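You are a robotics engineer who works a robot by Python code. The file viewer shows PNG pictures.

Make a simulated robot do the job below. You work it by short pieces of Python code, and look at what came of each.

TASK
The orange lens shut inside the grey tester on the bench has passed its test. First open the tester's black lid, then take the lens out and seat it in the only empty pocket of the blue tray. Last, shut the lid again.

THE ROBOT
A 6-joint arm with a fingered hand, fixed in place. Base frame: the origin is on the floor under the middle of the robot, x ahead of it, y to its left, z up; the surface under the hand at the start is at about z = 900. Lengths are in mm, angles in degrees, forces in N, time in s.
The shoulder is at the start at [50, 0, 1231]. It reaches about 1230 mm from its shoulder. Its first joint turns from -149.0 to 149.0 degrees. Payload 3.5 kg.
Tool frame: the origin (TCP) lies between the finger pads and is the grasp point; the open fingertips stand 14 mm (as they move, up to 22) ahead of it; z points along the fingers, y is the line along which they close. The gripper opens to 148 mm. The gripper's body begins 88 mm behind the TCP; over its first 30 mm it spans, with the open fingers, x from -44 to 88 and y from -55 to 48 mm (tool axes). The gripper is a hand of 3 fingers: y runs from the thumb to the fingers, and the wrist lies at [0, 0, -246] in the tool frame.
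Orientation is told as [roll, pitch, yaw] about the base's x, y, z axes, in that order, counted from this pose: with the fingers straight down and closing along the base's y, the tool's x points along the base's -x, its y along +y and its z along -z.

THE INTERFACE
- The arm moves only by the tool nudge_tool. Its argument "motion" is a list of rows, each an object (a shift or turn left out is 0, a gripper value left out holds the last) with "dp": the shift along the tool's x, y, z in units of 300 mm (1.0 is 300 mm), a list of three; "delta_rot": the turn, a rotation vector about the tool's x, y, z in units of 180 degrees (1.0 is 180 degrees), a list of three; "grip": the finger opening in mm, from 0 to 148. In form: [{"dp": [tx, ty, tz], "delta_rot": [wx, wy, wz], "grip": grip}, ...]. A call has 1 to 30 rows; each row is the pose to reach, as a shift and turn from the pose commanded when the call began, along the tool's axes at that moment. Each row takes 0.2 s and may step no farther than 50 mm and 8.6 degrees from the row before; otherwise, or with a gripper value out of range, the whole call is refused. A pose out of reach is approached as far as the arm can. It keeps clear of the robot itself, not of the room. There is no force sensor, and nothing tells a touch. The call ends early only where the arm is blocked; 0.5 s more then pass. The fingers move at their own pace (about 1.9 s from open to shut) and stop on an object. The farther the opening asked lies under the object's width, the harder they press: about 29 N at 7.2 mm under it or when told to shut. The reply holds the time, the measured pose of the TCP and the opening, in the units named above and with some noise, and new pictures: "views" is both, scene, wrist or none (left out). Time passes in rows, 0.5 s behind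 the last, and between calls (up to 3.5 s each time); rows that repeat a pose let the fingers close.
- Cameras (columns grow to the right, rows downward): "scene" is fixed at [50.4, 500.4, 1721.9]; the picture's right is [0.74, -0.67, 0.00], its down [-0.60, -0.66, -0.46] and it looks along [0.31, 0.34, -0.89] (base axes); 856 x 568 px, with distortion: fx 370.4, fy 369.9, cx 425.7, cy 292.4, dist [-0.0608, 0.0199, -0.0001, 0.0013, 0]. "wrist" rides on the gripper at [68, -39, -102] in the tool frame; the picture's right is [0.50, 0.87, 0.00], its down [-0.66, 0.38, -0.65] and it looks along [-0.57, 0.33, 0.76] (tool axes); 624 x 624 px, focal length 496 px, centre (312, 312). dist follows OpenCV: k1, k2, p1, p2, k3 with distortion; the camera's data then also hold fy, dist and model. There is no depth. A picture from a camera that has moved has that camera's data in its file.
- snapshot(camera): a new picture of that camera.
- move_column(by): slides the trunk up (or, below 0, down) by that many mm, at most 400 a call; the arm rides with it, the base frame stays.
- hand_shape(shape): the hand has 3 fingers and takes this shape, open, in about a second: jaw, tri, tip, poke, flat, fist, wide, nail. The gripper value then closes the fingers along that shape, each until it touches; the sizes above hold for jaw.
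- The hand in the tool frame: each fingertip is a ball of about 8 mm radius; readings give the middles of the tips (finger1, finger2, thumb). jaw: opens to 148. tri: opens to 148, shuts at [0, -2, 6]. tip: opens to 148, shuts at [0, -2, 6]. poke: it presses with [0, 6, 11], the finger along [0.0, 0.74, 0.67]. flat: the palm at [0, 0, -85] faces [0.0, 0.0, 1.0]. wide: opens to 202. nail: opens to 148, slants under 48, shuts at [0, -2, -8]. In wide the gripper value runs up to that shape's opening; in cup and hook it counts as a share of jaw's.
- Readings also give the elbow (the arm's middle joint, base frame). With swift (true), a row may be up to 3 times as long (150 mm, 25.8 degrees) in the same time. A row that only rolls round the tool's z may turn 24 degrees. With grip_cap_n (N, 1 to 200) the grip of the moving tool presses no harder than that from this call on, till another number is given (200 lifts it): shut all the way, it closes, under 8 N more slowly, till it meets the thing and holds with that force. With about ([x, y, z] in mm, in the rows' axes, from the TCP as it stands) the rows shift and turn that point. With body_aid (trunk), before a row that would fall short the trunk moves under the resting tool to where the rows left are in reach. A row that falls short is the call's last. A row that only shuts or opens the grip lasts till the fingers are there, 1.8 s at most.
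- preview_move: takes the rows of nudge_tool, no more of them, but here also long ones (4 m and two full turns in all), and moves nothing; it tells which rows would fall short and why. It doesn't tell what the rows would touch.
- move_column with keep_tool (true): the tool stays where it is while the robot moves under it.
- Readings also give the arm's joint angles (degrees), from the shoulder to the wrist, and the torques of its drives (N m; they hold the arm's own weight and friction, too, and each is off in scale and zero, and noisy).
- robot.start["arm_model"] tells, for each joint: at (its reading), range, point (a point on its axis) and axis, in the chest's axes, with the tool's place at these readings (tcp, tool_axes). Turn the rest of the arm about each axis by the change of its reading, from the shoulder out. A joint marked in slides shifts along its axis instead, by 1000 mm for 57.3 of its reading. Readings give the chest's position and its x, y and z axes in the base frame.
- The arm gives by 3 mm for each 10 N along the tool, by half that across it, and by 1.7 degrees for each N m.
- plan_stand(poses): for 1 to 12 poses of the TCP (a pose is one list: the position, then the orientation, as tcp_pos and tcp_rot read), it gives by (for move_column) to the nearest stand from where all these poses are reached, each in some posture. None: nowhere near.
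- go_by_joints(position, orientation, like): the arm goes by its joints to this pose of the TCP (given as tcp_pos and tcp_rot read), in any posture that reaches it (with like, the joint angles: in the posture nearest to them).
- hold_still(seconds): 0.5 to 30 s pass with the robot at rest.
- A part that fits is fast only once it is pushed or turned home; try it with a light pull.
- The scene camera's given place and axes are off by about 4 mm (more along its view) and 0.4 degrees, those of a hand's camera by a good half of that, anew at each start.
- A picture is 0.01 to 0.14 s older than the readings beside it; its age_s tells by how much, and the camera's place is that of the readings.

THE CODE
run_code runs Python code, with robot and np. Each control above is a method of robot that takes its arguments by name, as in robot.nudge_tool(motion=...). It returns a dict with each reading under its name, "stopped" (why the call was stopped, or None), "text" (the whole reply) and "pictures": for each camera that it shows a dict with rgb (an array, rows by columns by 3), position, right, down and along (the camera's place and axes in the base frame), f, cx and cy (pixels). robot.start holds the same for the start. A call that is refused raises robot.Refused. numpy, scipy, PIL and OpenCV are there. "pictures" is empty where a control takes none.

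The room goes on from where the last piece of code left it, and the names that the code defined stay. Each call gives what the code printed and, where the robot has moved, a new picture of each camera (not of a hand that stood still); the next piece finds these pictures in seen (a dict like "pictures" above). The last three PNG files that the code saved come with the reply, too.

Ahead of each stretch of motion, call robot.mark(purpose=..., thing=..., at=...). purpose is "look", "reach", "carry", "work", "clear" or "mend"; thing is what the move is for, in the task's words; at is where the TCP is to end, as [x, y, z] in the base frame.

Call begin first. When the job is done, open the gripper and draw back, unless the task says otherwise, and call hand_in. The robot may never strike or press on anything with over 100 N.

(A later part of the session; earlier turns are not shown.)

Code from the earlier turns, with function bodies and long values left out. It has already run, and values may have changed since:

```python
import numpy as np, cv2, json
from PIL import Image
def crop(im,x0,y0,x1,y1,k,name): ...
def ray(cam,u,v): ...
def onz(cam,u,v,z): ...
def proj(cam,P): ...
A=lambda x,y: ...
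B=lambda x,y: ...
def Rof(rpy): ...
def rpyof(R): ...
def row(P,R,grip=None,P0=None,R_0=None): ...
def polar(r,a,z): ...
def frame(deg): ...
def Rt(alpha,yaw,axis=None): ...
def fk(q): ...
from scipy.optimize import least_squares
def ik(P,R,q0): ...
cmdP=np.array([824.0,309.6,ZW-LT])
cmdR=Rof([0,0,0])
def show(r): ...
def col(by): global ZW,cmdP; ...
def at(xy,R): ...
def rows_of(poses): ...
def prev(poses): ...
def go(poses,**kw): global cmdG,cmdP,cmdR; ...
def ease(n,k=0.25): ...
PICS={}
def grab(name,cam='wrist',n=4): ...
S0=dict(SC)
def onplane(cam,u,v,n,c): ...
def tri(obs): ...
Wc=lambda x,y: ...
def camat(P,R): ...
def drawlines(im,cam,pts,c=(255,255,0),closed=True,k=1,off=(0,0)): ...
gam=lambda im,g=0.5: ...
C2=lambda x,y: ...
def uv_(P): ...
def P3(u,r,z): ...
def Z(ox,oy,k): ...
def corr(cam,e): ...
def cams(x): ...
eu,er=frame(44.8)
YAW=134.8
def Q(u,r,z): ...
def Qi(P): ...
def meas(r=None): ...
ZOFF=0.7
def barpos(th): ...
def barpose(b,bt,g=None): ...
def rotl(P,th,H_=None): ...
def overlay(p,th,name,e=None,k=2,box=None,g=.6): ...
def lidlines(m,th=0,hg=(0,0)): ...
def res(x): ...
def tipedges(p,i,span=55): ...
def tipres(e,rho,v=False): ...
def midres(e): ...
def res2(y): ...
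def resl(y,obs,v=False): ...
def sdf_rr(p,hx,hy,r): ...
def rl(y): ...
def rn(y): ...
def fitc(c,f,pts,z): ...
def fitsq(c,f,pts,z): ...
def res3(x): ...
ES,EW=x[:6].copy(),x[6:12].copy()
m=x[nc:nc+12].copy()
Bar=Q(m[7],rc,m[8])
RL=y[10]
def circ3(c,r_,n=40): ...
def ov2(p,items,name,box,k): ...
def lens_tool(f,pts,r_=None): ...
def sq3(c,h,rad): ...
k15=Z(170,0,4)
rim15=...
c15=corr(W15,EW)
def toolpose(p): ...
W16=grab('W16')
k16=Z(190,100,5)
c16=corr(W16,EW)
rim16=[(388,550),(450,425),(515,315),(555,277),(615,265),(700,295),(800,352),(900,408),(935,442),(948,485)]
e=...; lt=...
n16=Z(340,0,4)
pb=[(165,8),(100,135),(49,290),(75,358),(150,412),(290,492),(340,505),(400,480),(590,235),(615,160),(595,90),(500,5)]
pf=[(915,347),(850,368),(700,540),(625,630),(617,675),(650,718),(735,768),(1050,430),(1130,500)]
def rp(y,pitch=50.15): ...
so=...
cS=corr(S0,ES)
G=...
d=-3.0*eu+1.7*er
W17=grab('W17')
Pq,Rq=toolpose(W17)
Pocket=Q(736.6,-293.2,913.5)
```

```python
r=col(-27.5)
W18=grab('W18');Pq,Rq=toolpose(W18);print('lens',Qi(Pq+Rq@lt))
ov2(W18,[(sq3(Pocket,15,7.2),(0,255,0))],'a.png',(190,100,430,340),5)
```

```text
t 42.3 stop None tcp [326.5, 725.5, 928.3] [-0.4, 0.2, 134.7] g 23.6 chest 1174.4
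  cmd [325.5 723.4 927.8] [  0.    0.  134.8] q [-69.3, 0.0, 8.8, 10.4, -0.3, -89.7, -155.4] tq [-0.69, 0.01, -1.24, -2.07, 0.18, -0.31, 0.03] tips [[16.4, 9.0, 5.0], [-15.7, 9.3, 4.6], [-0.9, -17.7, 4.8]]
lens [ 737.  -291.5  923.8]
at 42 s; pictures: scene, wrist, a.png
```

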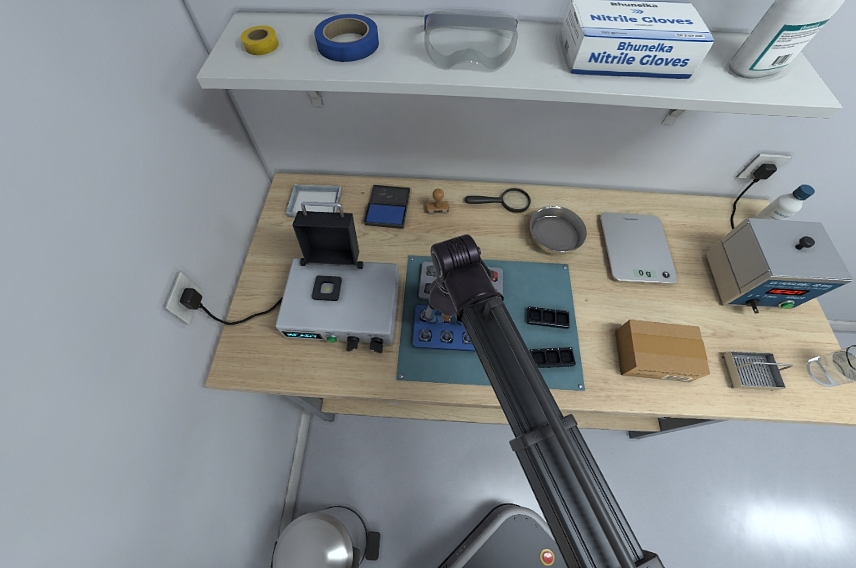

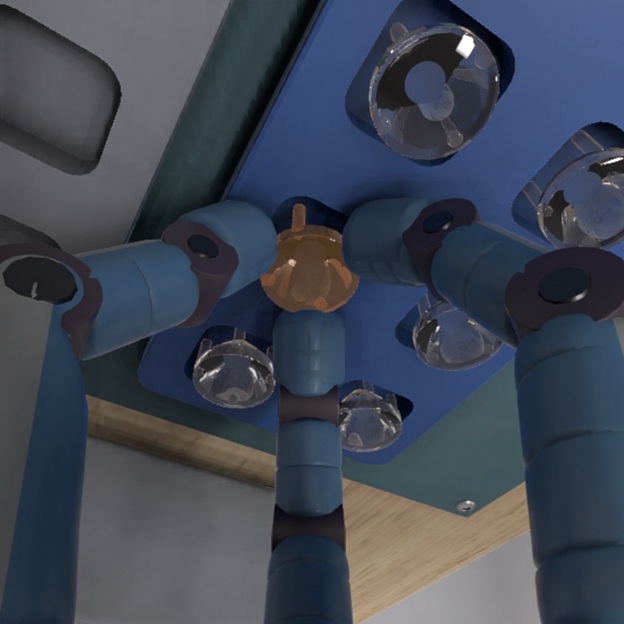

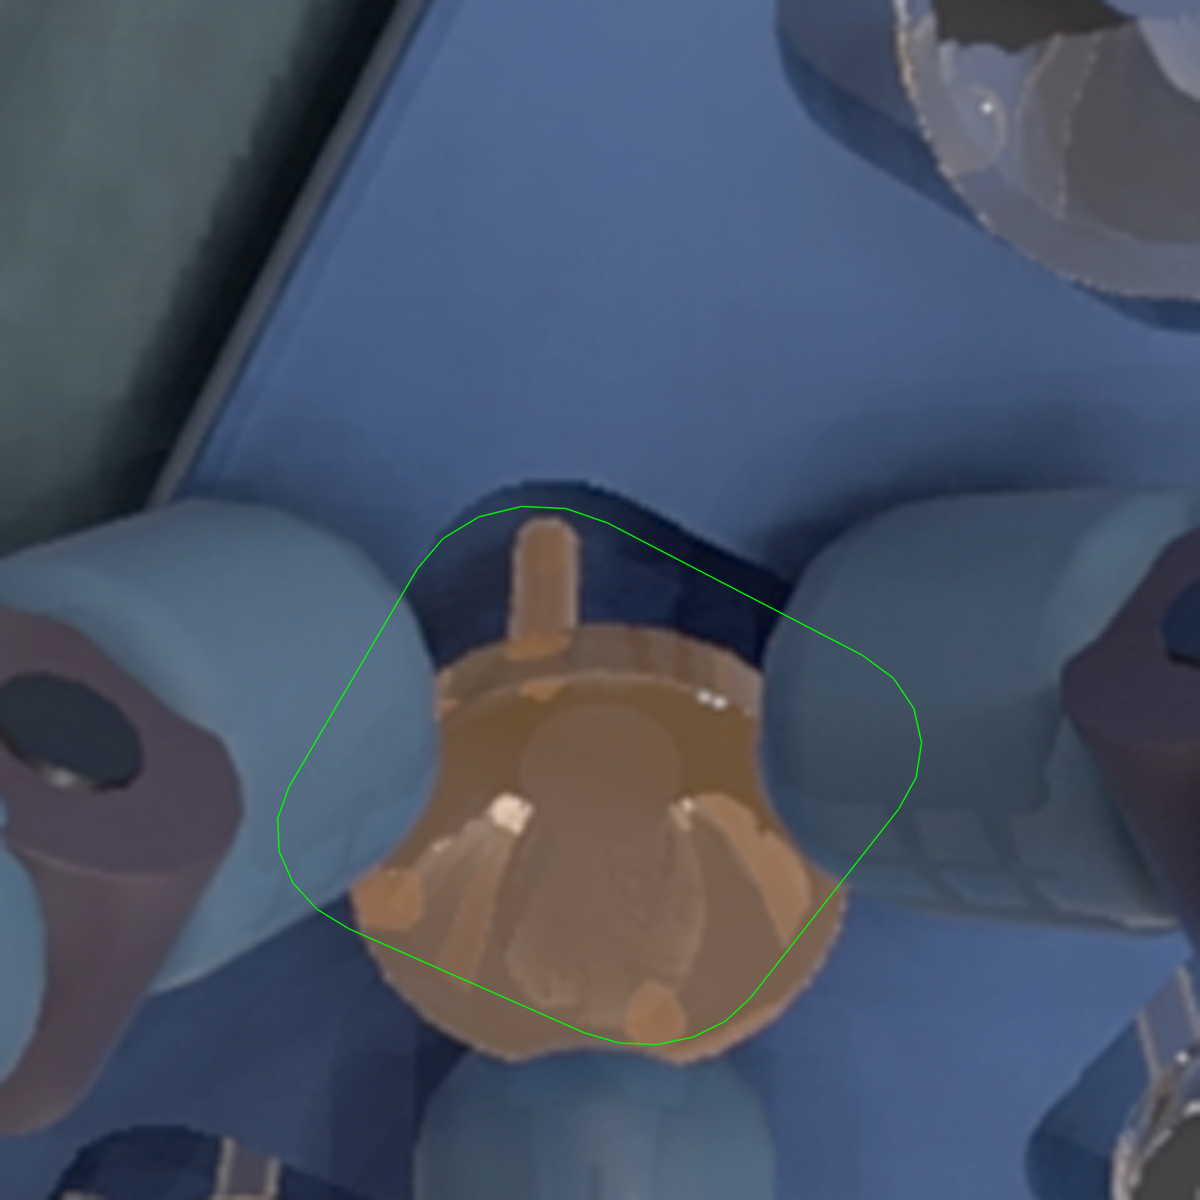

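```python
robot.mark(purpose='clear',thing='the orange lens',at=[float(cmdP[0]),float(cmdP[1]),983.])
r=go([(cmdP.copy(),cmdR.copy(),35)])
r=col(55)
W19=grab('W19');S19=grab('S19','scene')
crop(gam(W19['rgb'],.7),180,0,540,290,3,'a.png')
c19=corr(W19,EW)
ov2(W19,[(sq3(Pocket,15,7.2),(0,255,0)),(circ3(Pocket+[0,0,9.3],RL),(255,255,0))],'b.png',(230,70,400,230),6)
```

```text
t 43.6 stop None tcp [325.8, 724.8, 928.6] [-0.2, 0.2, 134.6] g 36.7 chest 1174.4
  cmd [325.5 723.4 927.8] [  0.    0.  134.8] q [-69.3, 0.0, 8.8, 10.4, -0.3, -89.9, -155.4] tq [0.13, 0.02, 0.22, 0.31, -0.03, 0.0, 0.0] tips [[21.0, 12.8, 5.4], [-21.5, 11.6, 5.2], [-0.5, -25.4, 4.8]]
t 44.7 stop None tcp [326.2, 725.1, 984.2] [-0.2, 0.2, 134.6] g 34.9 chest 1229.3
  cmd [325.5 723.4 982.8] [  0.    0.  134.8] q [-69.3, 0.0, 8.8, 10.4, -0.3, -89.9, -155.4] tq [-0.11, 0.01, 0.05, -0.05, -0.14, 0.01, 0.01] tips [[21.4, 11.9, 6.0], [-21.3, 13.0, 5.9], [-0.2, -24.9, 6.3]]
at 45 s; pictures: scene, wrist, a.png, b.png
```

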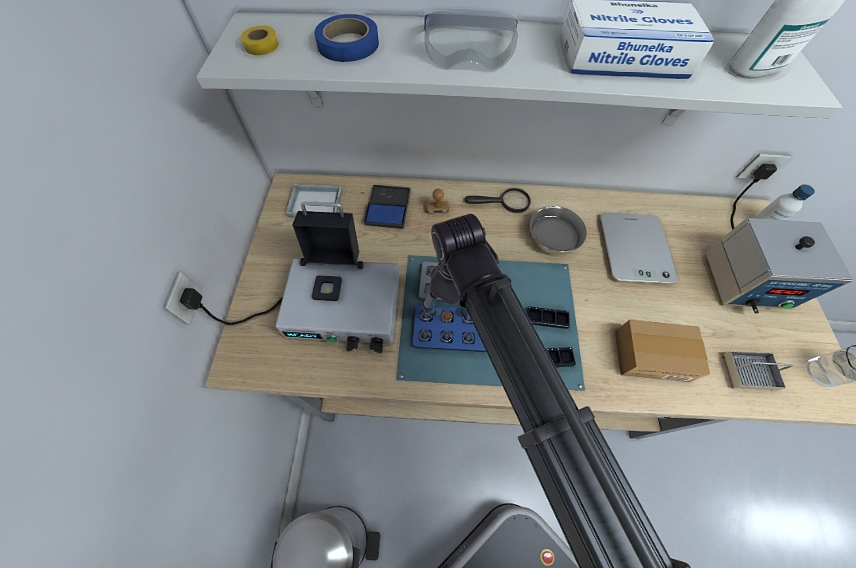

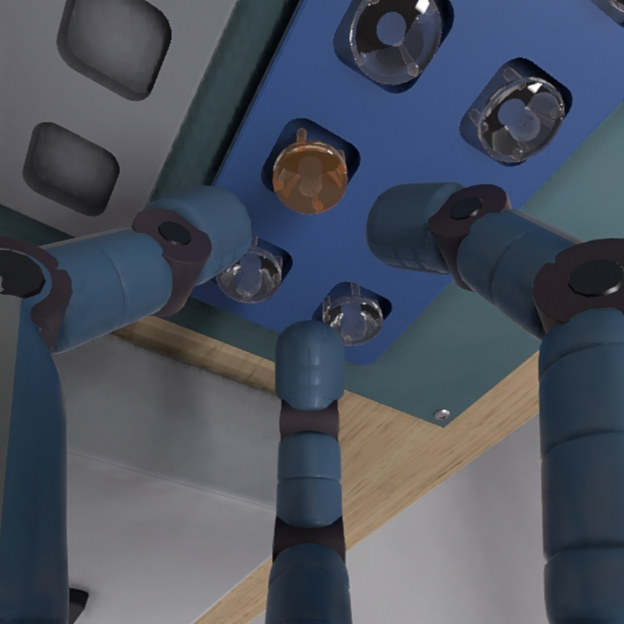

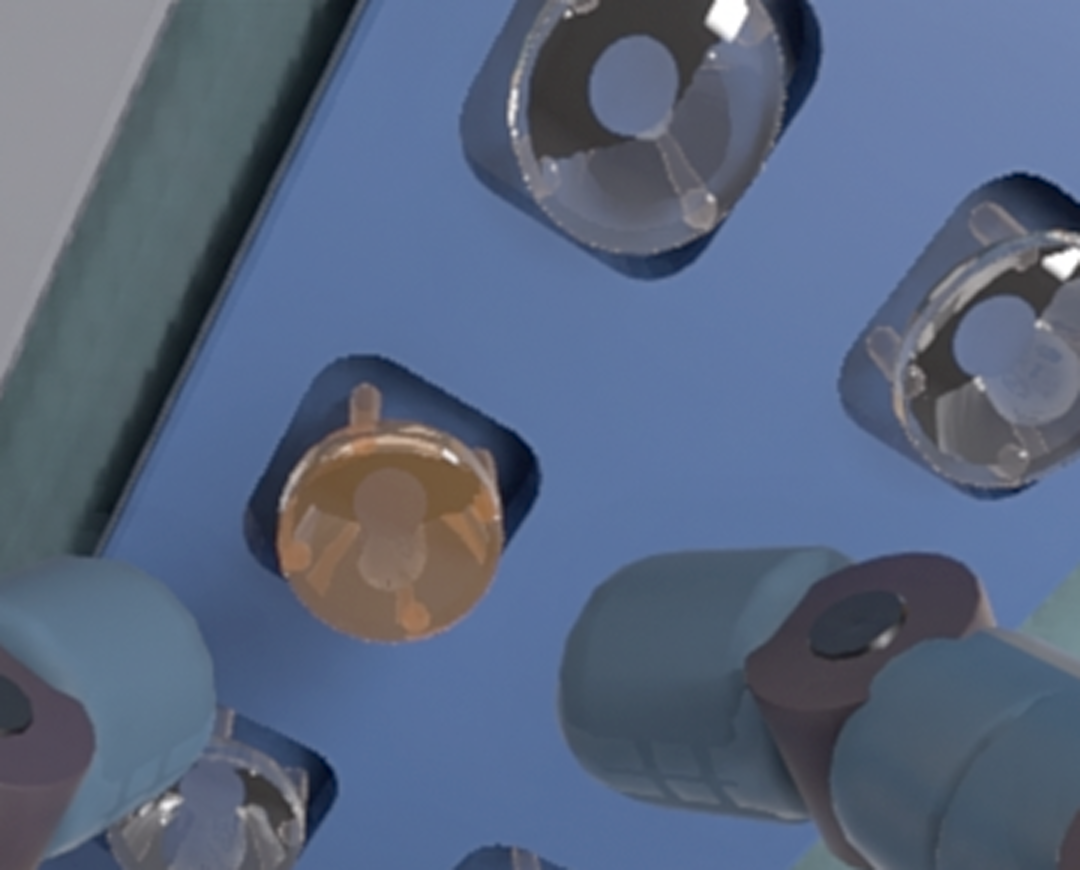

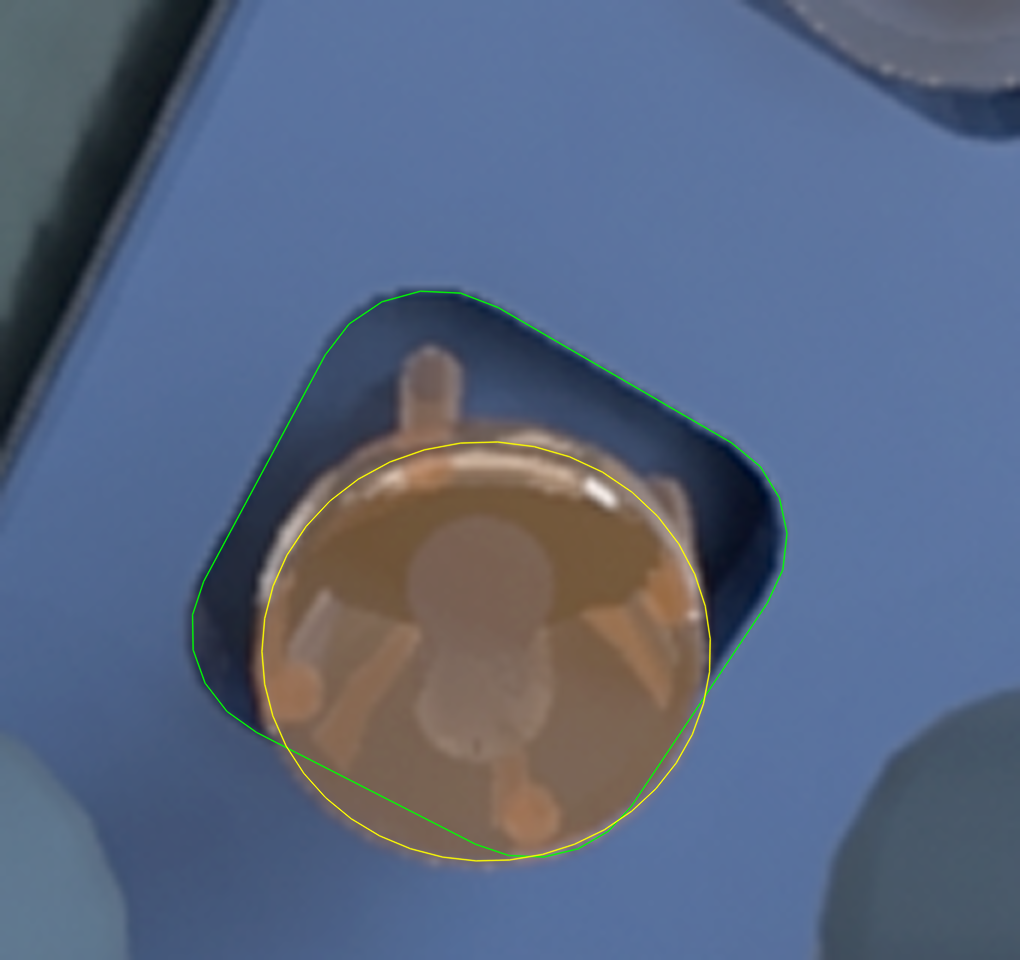

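```python
TH0=100.0;bo=barpos(TH0);print(Qi(bo))
(Pg,Rg,_),ag=barpose(bo,[0,-5.8,32]);qg=Qi(Pg);q0=Qi(cmdP);print(q0,qg,ag)
sm=lambda t:np.clip(t,0,1)**2*(3-2*np.clip(t,0,1))
n=22;poses=[]
for t in np.linspace(0,1,n+1)[1:]:
    al=(ag+2.5)*sm(t/0.72)-2.5*sm((t-.72)/.28);R=Rt(al,YAW)
    r_=q0[1]+(qg[1]-q0[1])*sm((t-.05)/0.8);u_=q0[0]+(qg[0]-q0[0])*sm((t-.45)/.55)
    poses.append((at(Q(u_,r_,0)[:2],R),R,35-5*t))
def fingerpts(g):
    r_=g/2+8;out=[]
    prof=[(r_,6,8.5),(r_*.8+17,-14,9.8),(r_*.55+39.5,-42,11),(38,-88,12)]
    for a in np.radians([30,150,270]):
        for (r0,z0,w0),(r1,z1,w1) in zip(prof[:-1],prof[1:]):
            for t in np.linspace(0,1,6):rr=r0+(r1-r0)*t;out.append([rr*np.cos(a),rr*np.sin(a),z0+(z1-z0)*t,w0+(w1-w0)*t])
    out+=[[0,0,-115,48],[68,-39,-105,22],[0,0,-180,42]]
    return np.array(out)
def boxd(q,lo,hi):
    d=np.maximum(np.array(lo)-q,q-np.array(hi));return np.linalg.norm(np.maximum(d,0))+min(d.max(),0)
def clear(P,R,g,th):
    F=fingerpts(g);Wp=P+F[:,:3]@R.T
    dl=min(boxd(Qi(rotl(p,-th)),[m[1],m[3],m[5]],[m[2],m[4],m[6]])-w for p,w in zip(Wp,F[:,3]))
    dt=min(boxd(Qi(p),[650,-690,900],[840,-420,976])-w for p,w in zip(Wp,F[:,3]))
    return round(dl,1),round(dt,1)
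print([clear(P,R,g,TH0) for P,R,g in poses])
prev(poses)
```

```text
[ 879.9 -571.2 1128. ]
[ 734.8 -291.8  982.8] [ 848.1 -571.2 1134.2] 67.44132732163074
[(np.float64(195.9), np.float64(84.1)), (np.float64(196.0), np.float64(82.0)), (np.float64(193.2), np.float64(75.7)), (np.float64(187.0), np.float64(66.4)), (np.float64(177.5), np.float64(55.3)), (np.float64(164.7), np.float64(43.7)), (np.float64(149.0), np.float64(34.1)), (np.float64(133.0), np.float64(33.6)), (np.float64(118.0), np.float64(49.0)), (np.float64(103.7), np.float64(67.9)), (np.float64(91.3), np.float64(87.4)), (np.float64(80.0), np.float64(106.2)), (np.float64(73.4), np.float64(122.9)), (np.float64(69.6), np.float64(136.0)), (np.float64(58.9), np.float64(144.2)), (np.float64(47.1), np.float64(146.3)), (np.float64(35.0), np.float64(145.5)), (np.float64(24.2), np.float64(143.8)), (np.float64(15.9), np.float64(141.5)), (np.float64(11.4), np.float64(139.2)), (np.float64(9.8), np.float64(137.6)), (np.float64(9.3), np.float64(137.0))]
22 rows, max step 31.0 6.6 every row is in reach
at 45 s; pictures: scene, wrist
```

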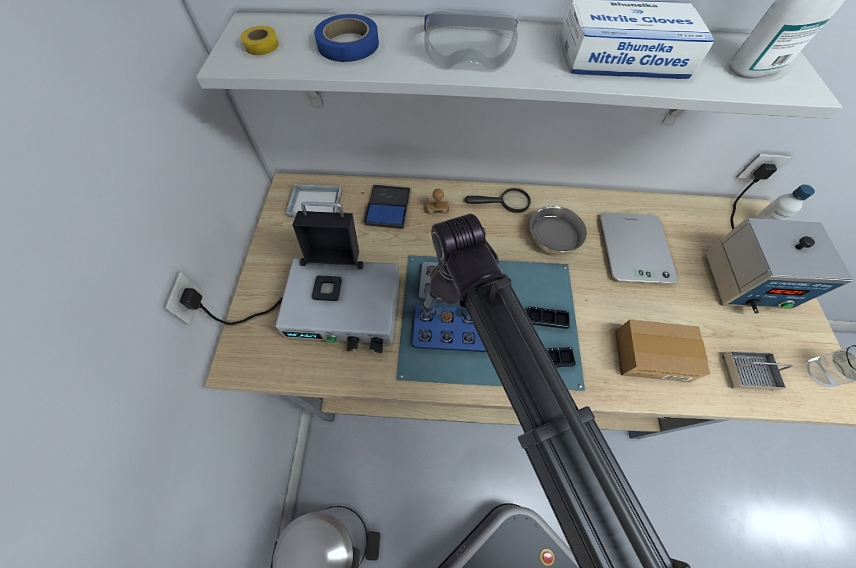

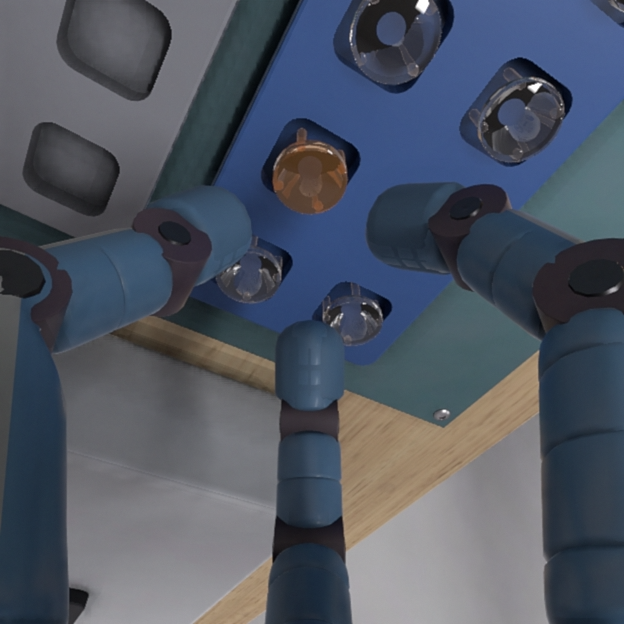

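```python
robot.mark(purpose='reach',thing="the tester's black lid",at=[float(v) for v in barpose(bo,[0,-3,-3])[0][0]])
r=go(poses)
W20=grab('W20');S20=grab('S20','scene')
Pq,Rq=toolpose(W20);Pm,Rm=meas();print('bar in tool',Rq.T@(bo-Pq),Rm.T@(bo-Pm),cmdR.T@(bo-cmdP-[0,0,ZOFF]))
overlay(W20,TH0,'a.png')
```

```text
t 49.7 stop None tcp [209.1, 1004.1, 1134.8] [-67.6, 0.1, 134.9] g 31.2 chest 1229.9
  cmd [ 209.1 1001.5 1134.2] [-67.4   0.  134.8] q [-90.1, 0.0, 10.9, 12.3, -59.9, -49.5, -110.8] tq [0.33, 0.01, -0.1, -0.23, -0.91, 0.29, -0.04] tips [[20.2, 12.2, 6.2], [-21.6, 11.0, 5.4], [0.2, -23.4, 5.9]]
bar in tool [ 1.2 -4.4 29.8] [ 1.9 -5.1 30.3] [ 0.  -5.8 32. ]
at 50 s; pictures: scene, wrist, a.png
```

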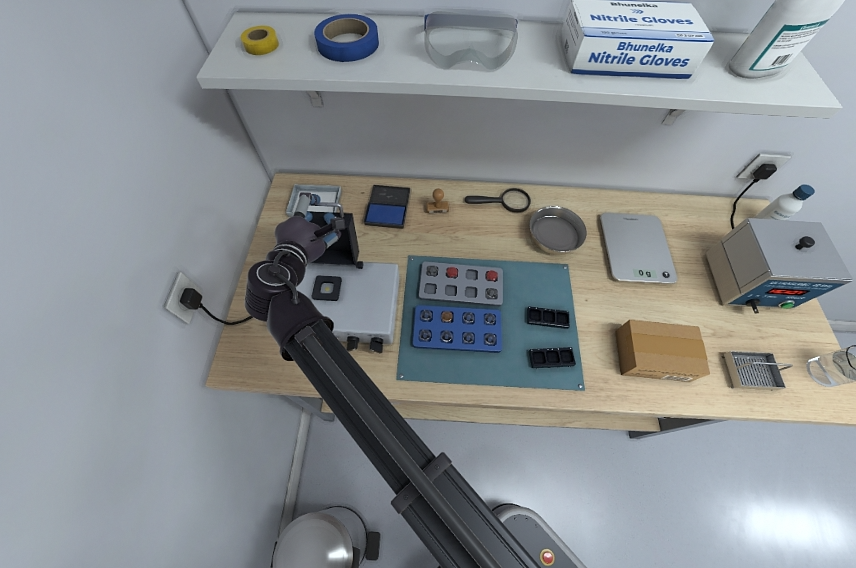

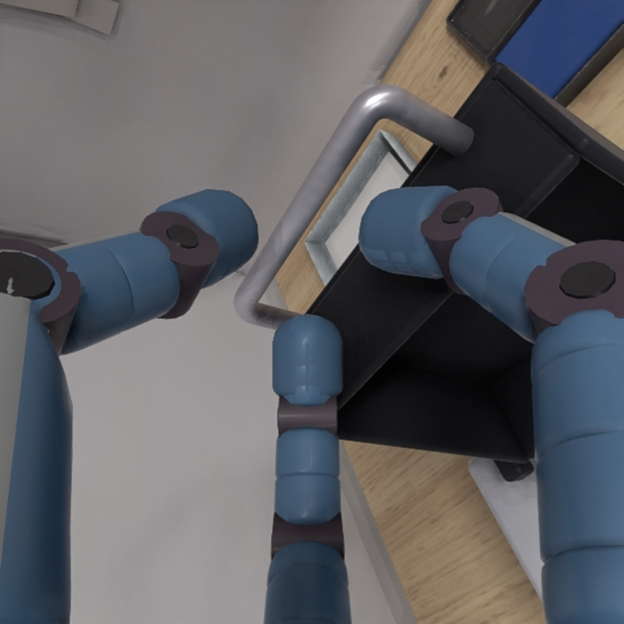

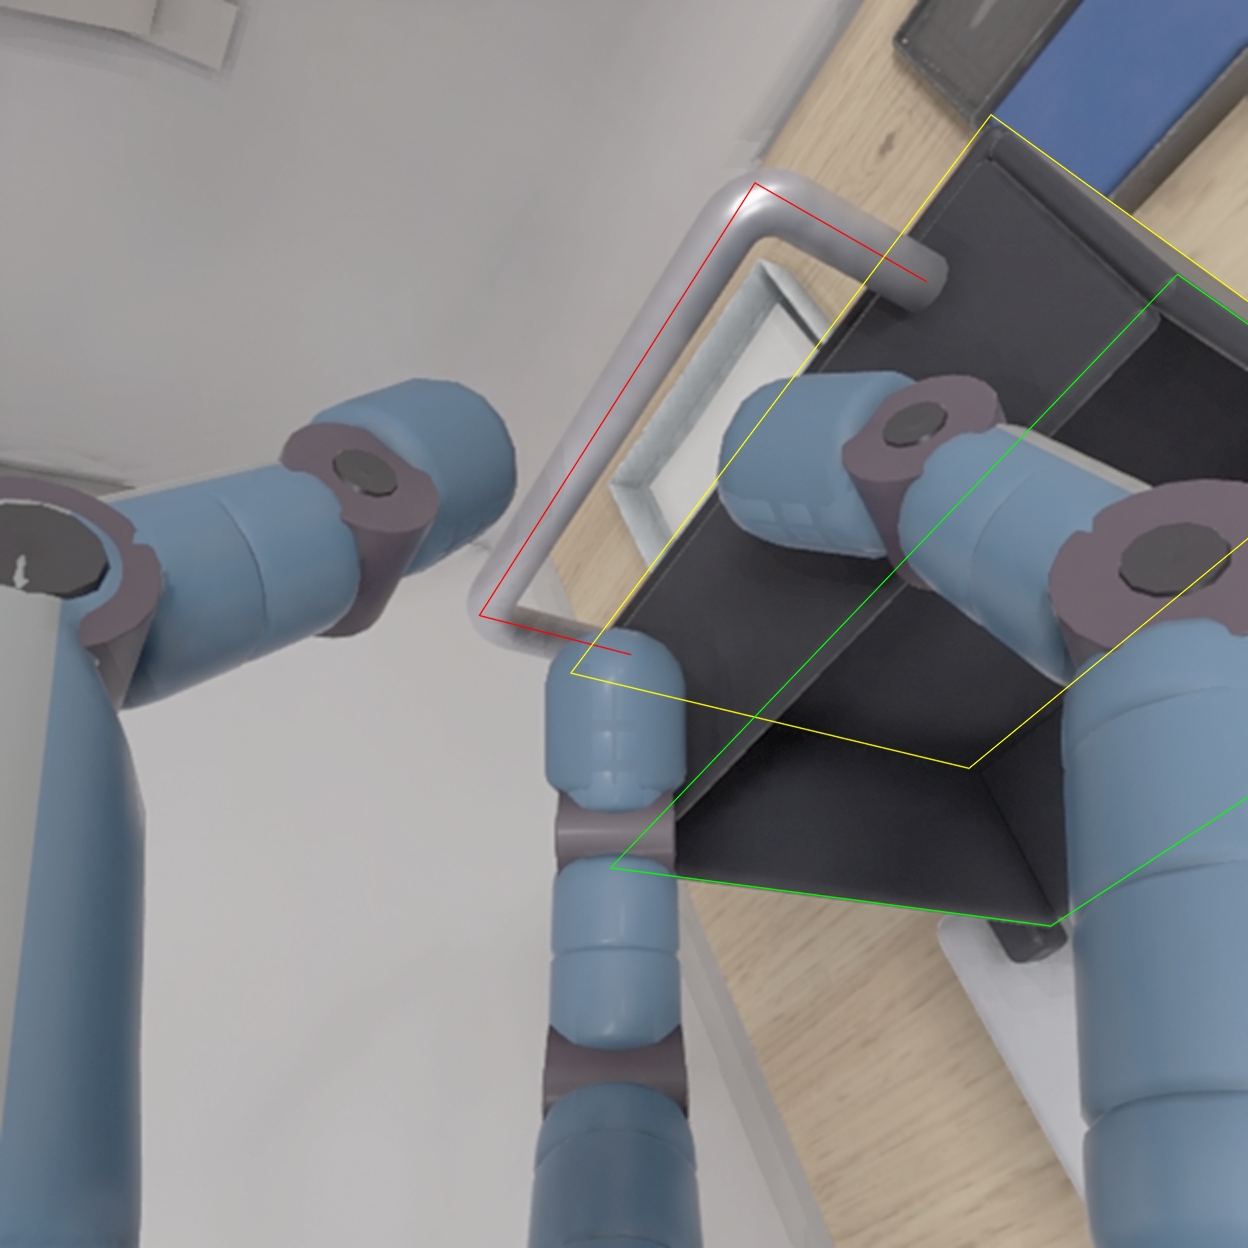

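```python
cmdP=cmdP+[0.2,2.3,0];ZOFF=1.2
path=[([0.5,-4.6,25],30),([0,-4.8,16],30),([0,-4.8,7],28),([0,-4.2,1],22),([0,-3.2,-3],13),([0,-2.6,-4],6)]
poses=[barpose(bo,bt,g)[0] for bt,g in path]
print([clear(P,R,g,TH0)[0] for P,R,g in poses]);prev(poses)
r=go(poses,grip_cap_n=10)
W21=grab('W21');Pq,Rq=toolpose(W21);print('bar in tool',Rq.T@(bo-Pq))
overlay(W21,TH0,'a.png')
```

```text
[np.float64(7.7), np.float64(4.9), np.float64(3.0), np.float64(2.9), np.float64(3.8), np.float64(5.2)]
6 rows, max step 8.9 0.9 every row is in reach
t 51.4 stop None tcp [234.4, 1026.2, 1124.2] [-64.8, -0.1, 134.7] g 10.8 chest 1229.9
  cmd [ 233.4 1025.6 1122.8] [-64.5   0.  134.8] q [-88.3, 0.0, 11.6, 13.0, -55.5, -49.0, -114.2] tq [0.16, 0.02, -0.22, -0.26, -0.98, 0.34, 0.0] tips [[9.6, 4.7, 4.0], [-7.6, 5.9, 4.3], [-0.1, -9.8, 3.7]]
bar in tool [-0.1 -2.6 -4.7]
at 51 s; pictures: scene, wrist, a.png
```

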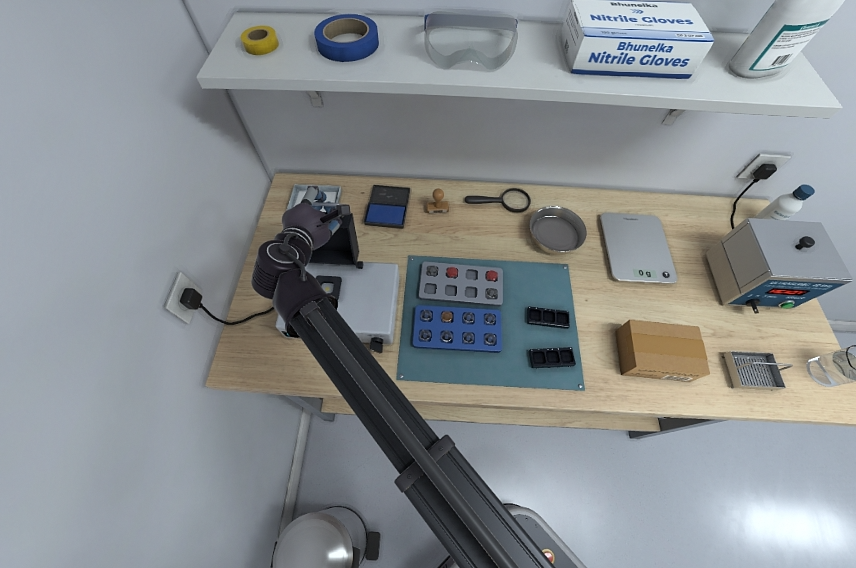

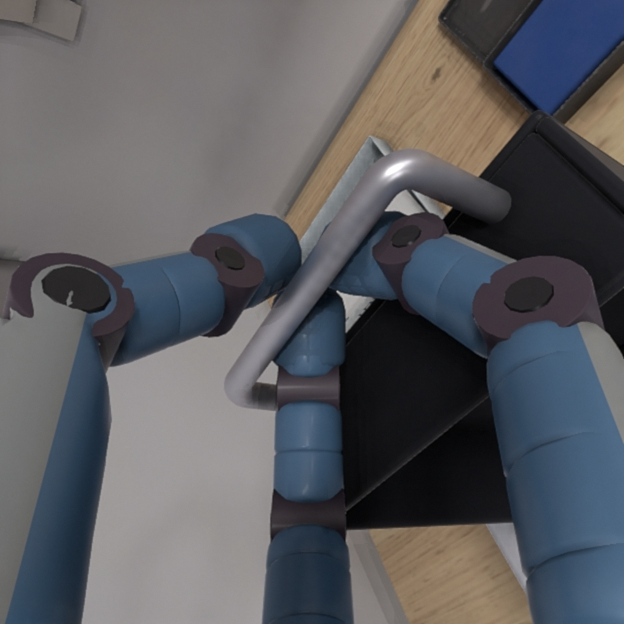

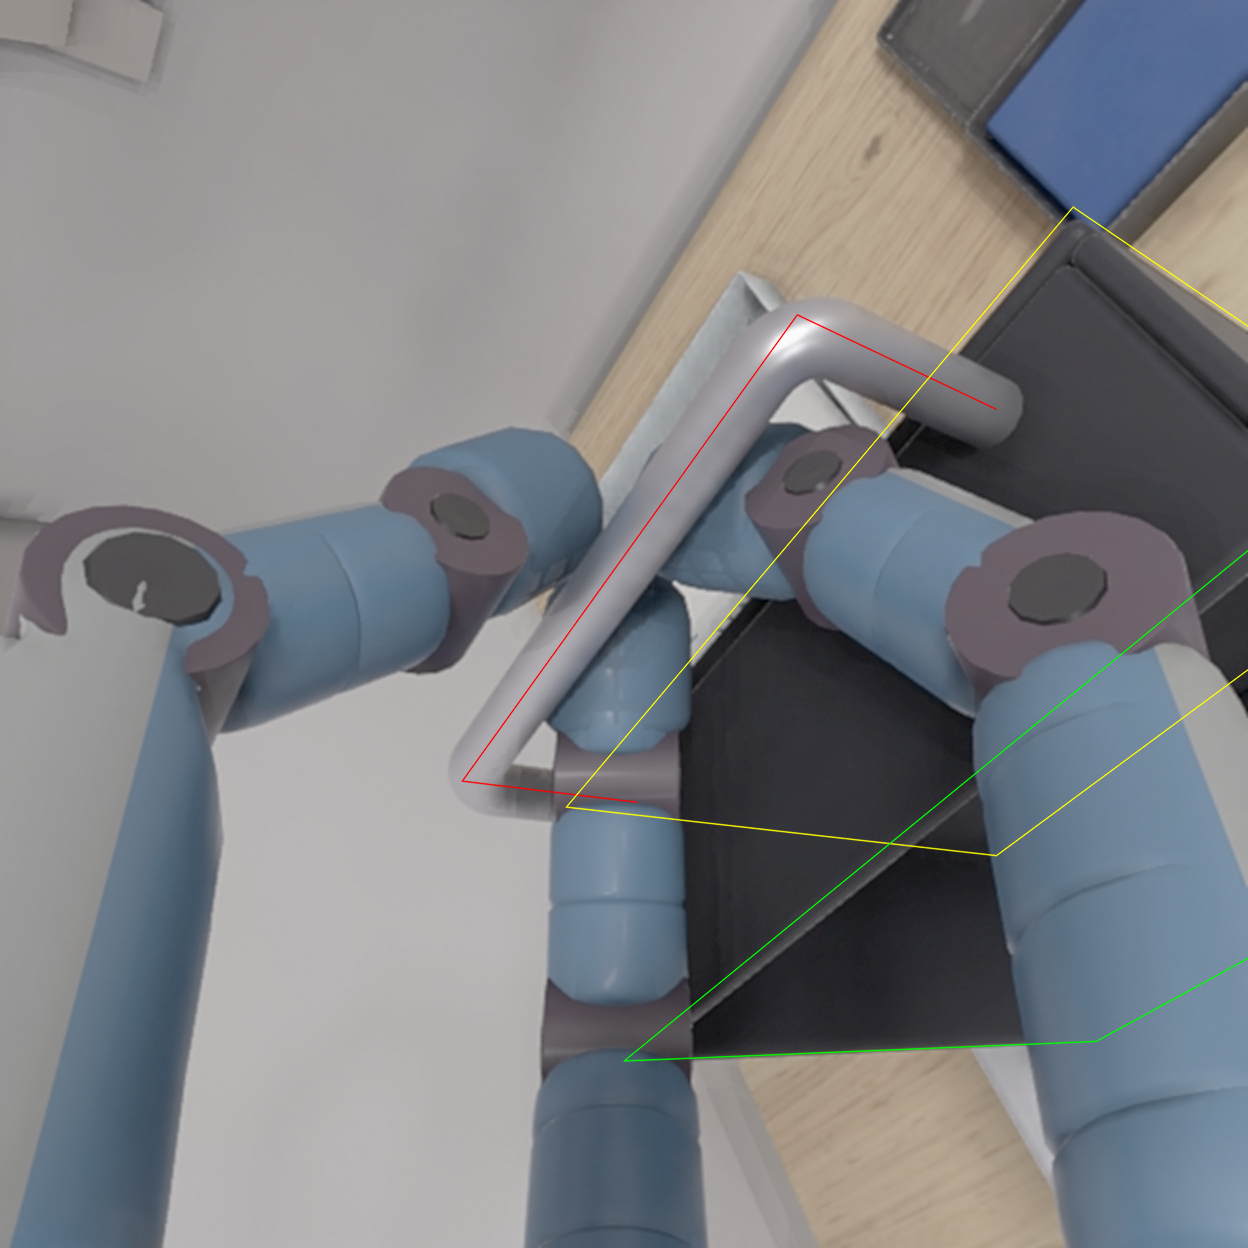

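```python
BT=np.array([0,-2.7,-3.2])
tt=np.linspace(100,0,401);aa=np.array([barpose(barpos(t),BT)[1] for t in tt])
cost=np.r_[0,np.cumsum(np.hypot(np.diff(tt)/1.5,np.diff(aa)))]
ths=np.interp(ease(30,0.15)*cost[-1],cost,tt)
poses=[barpose(barpos(t),BT)[0] for t in ths]
print(ths,aa[-1]);print([float(clear(P,R,5,t)[0]) for (P,R,g),t in zip(poses,ths)]);prev(poses)
robot.mark(purpose='work',thing="the tester's black lid",at=[float(v) for v in poses[-1][0]])
r=go(poses)
W22=grab('W22');S22=grab('S22','scene');Pq,Rq=toolpose(W22);print('bar in tool',Rq.T@(Bar-Pq))
overlay(W22,0,'a.png');overlay(S22,0,'b.png',k=6,box=(240,220,420,370))
```

```text
[99.5 97.9 95.2 91.4 86.5 81.5 76.4 71.4 66.4 61.6 56.8 52.3 47.8 43.5
 39.4 35.4 31.6 27.9 24.3 21.  17.7 14.6 11.7  8.9  6.3  3.9  2.1  0.9
  0.2  0. ] 23.593942635747638
[5.7, 6.4, 7.6, 9.3, 9.5, 9.1, 8.9, 8.7, 8.7, 8.7, 8.9, 9.3, 9.8, 10.4, 11.1, 12.0, 11.4, 10.8, 10.3, 9.9, 9.7, 9.6, 9.6, 9.7, 9.6, 8.3, 7.0, 6.2, 5.6, 5.4]
30 rows, max step 13.8 2.9 every row is in reach
t 57.8 stop None tcp [83.8, 878.1, 1004.0] [-23.9, 0.2, 134.9] g 6.6 chest 1229.8
  cmd [  83.3  876.5 1003.3] [-23.6   0.  134.8] q [-92.6, 0.0, 9.9, 11.2, -18.2, -74.3, -129.8] tq [0.51, 0.01, 0.27, 0.45, -0.36, 0.14, -0.04] tips [[9.4, 4.6, 6.1], [-8.9, 5.1, 4.8], [0.5, -11.4, 6.1]]
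bar in tool [-0.2 -0.3 -2.9]
at 58 s; pictures: scene, wrist, a.png, b.png
```

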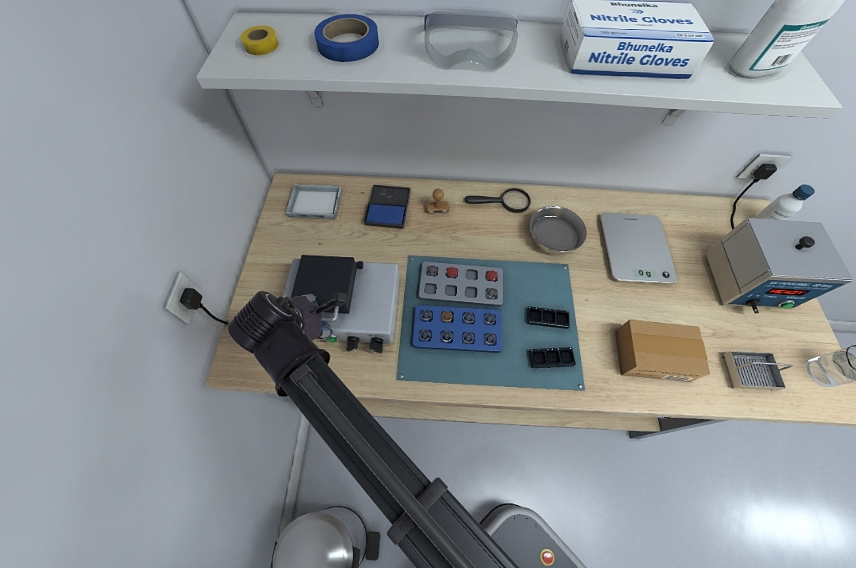

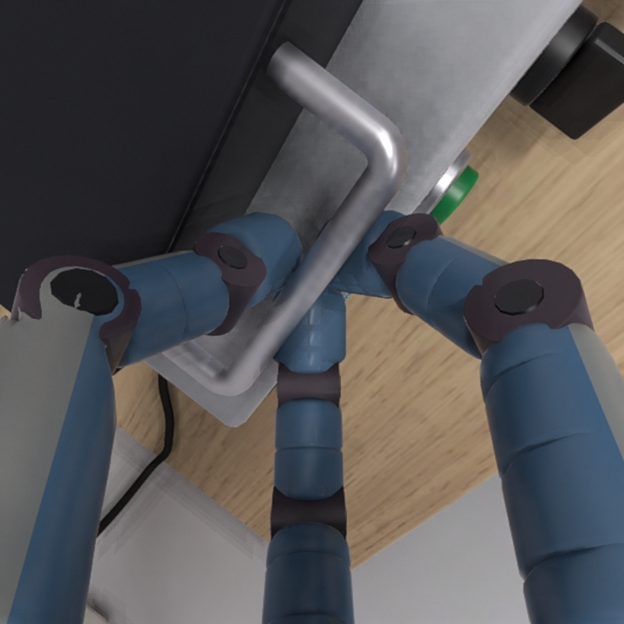

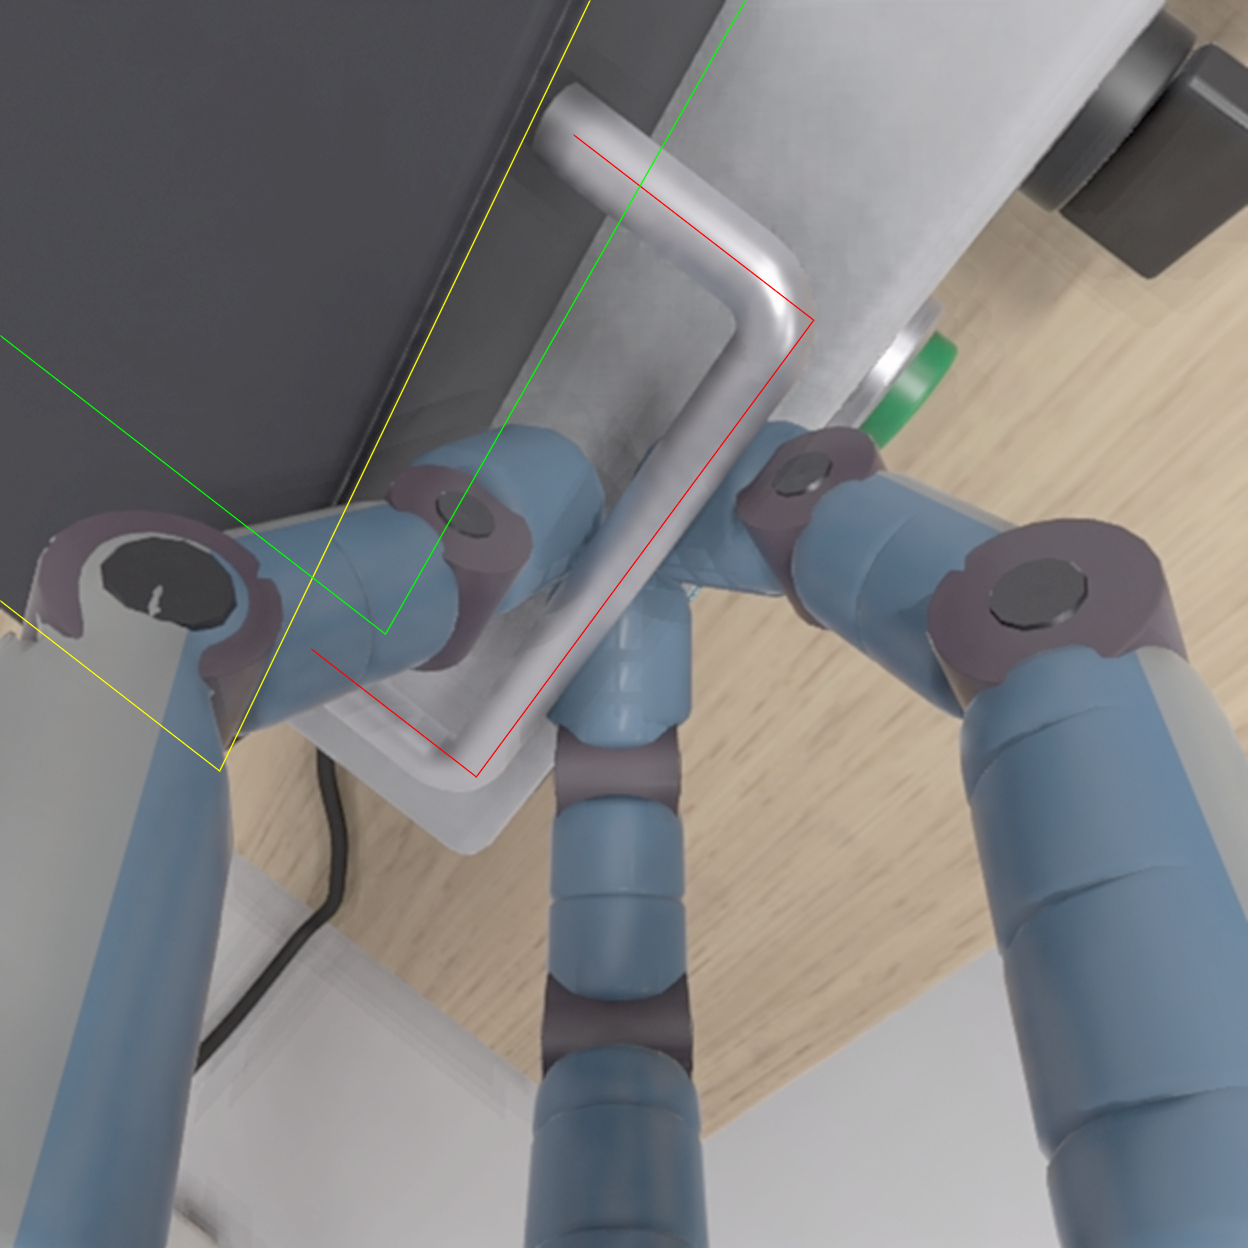

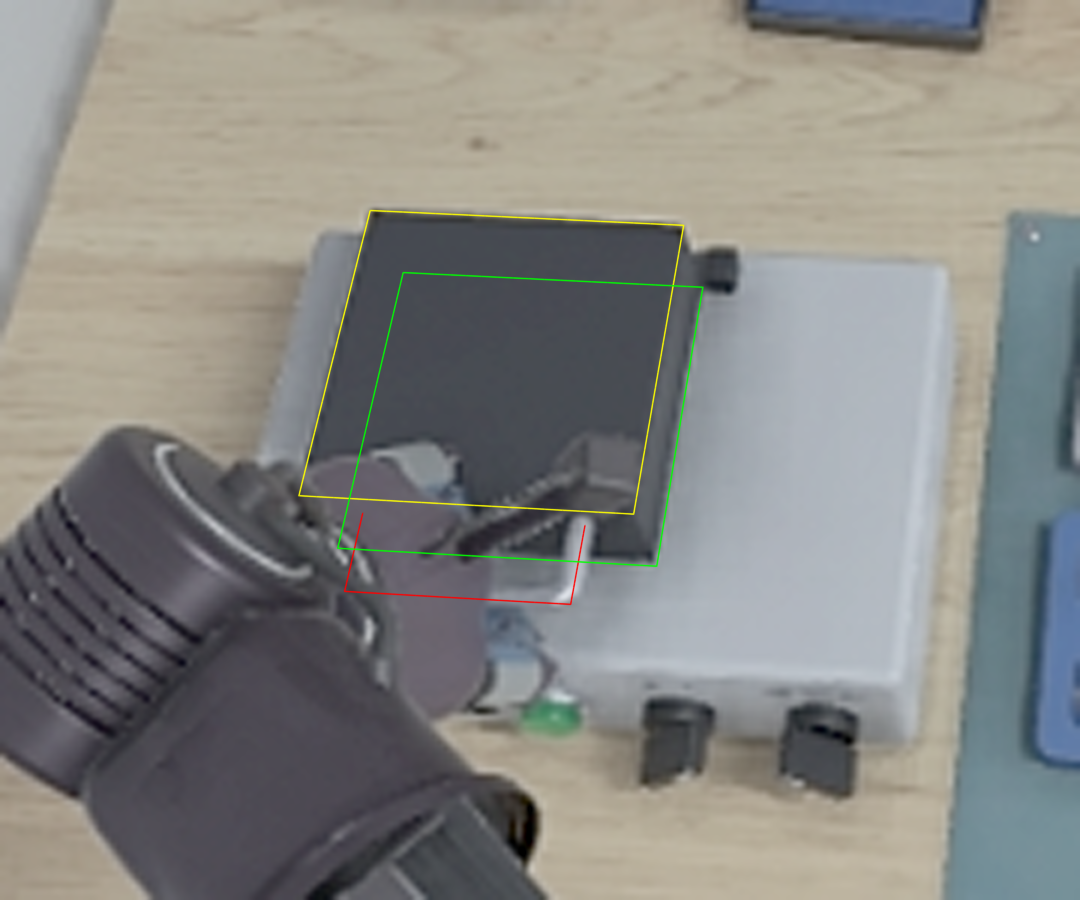

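```python
S22=grab('S22','scene',12)
def prof(im,xs,y0,y1):return im[y0:y1,xs[0]:xs[1]].astype(float).mean((1,2))
for n in('S0','S3','S4','S22'):
    im=PICS[n]['rgb'];p=prof(im,(342,349),308,320);p=(p-p.min())/(p.max()-p.min());q=prof(im,(310,350),251,262);q=(q-q.min())/(q.max()-q.min())
    print(n,'front bottom',np.round((1-p).sum(),2),'rear top',np.round(q.sum(),2))
def tile(n,box,k):
    im=PICS[n]['rgb'];return cv2.resize(gam(im[box[1]:box[3],box[0]:box[2]],.7),None,fx=k,fy=k,interpolation=cv2.INTER_CUBIC)
Image.fromarray(np.hstack([tile(n,(325,290,365,330),14) for n in('S0','S4','S22')])).save('a.png')
Image.fromarray(np.hstack([tile(n,(240,0,624,260),2) for n in('W4','W22')])).save('b.png')
Image.fromarray(np.hstack([tile(n,(120,320,380,590),3) for n in('W4','W22')])).save('c.png')
```

```text
S0 front bottom 6.01 rear top 5.31
S3 front bottom 5.97 rear top 5.3
S4 front bottom 5.94 rear top 5.3
S22 front bottom 5.67 rear top 5.3
at 58 s; pictures: a.png, b.png, c.png
```

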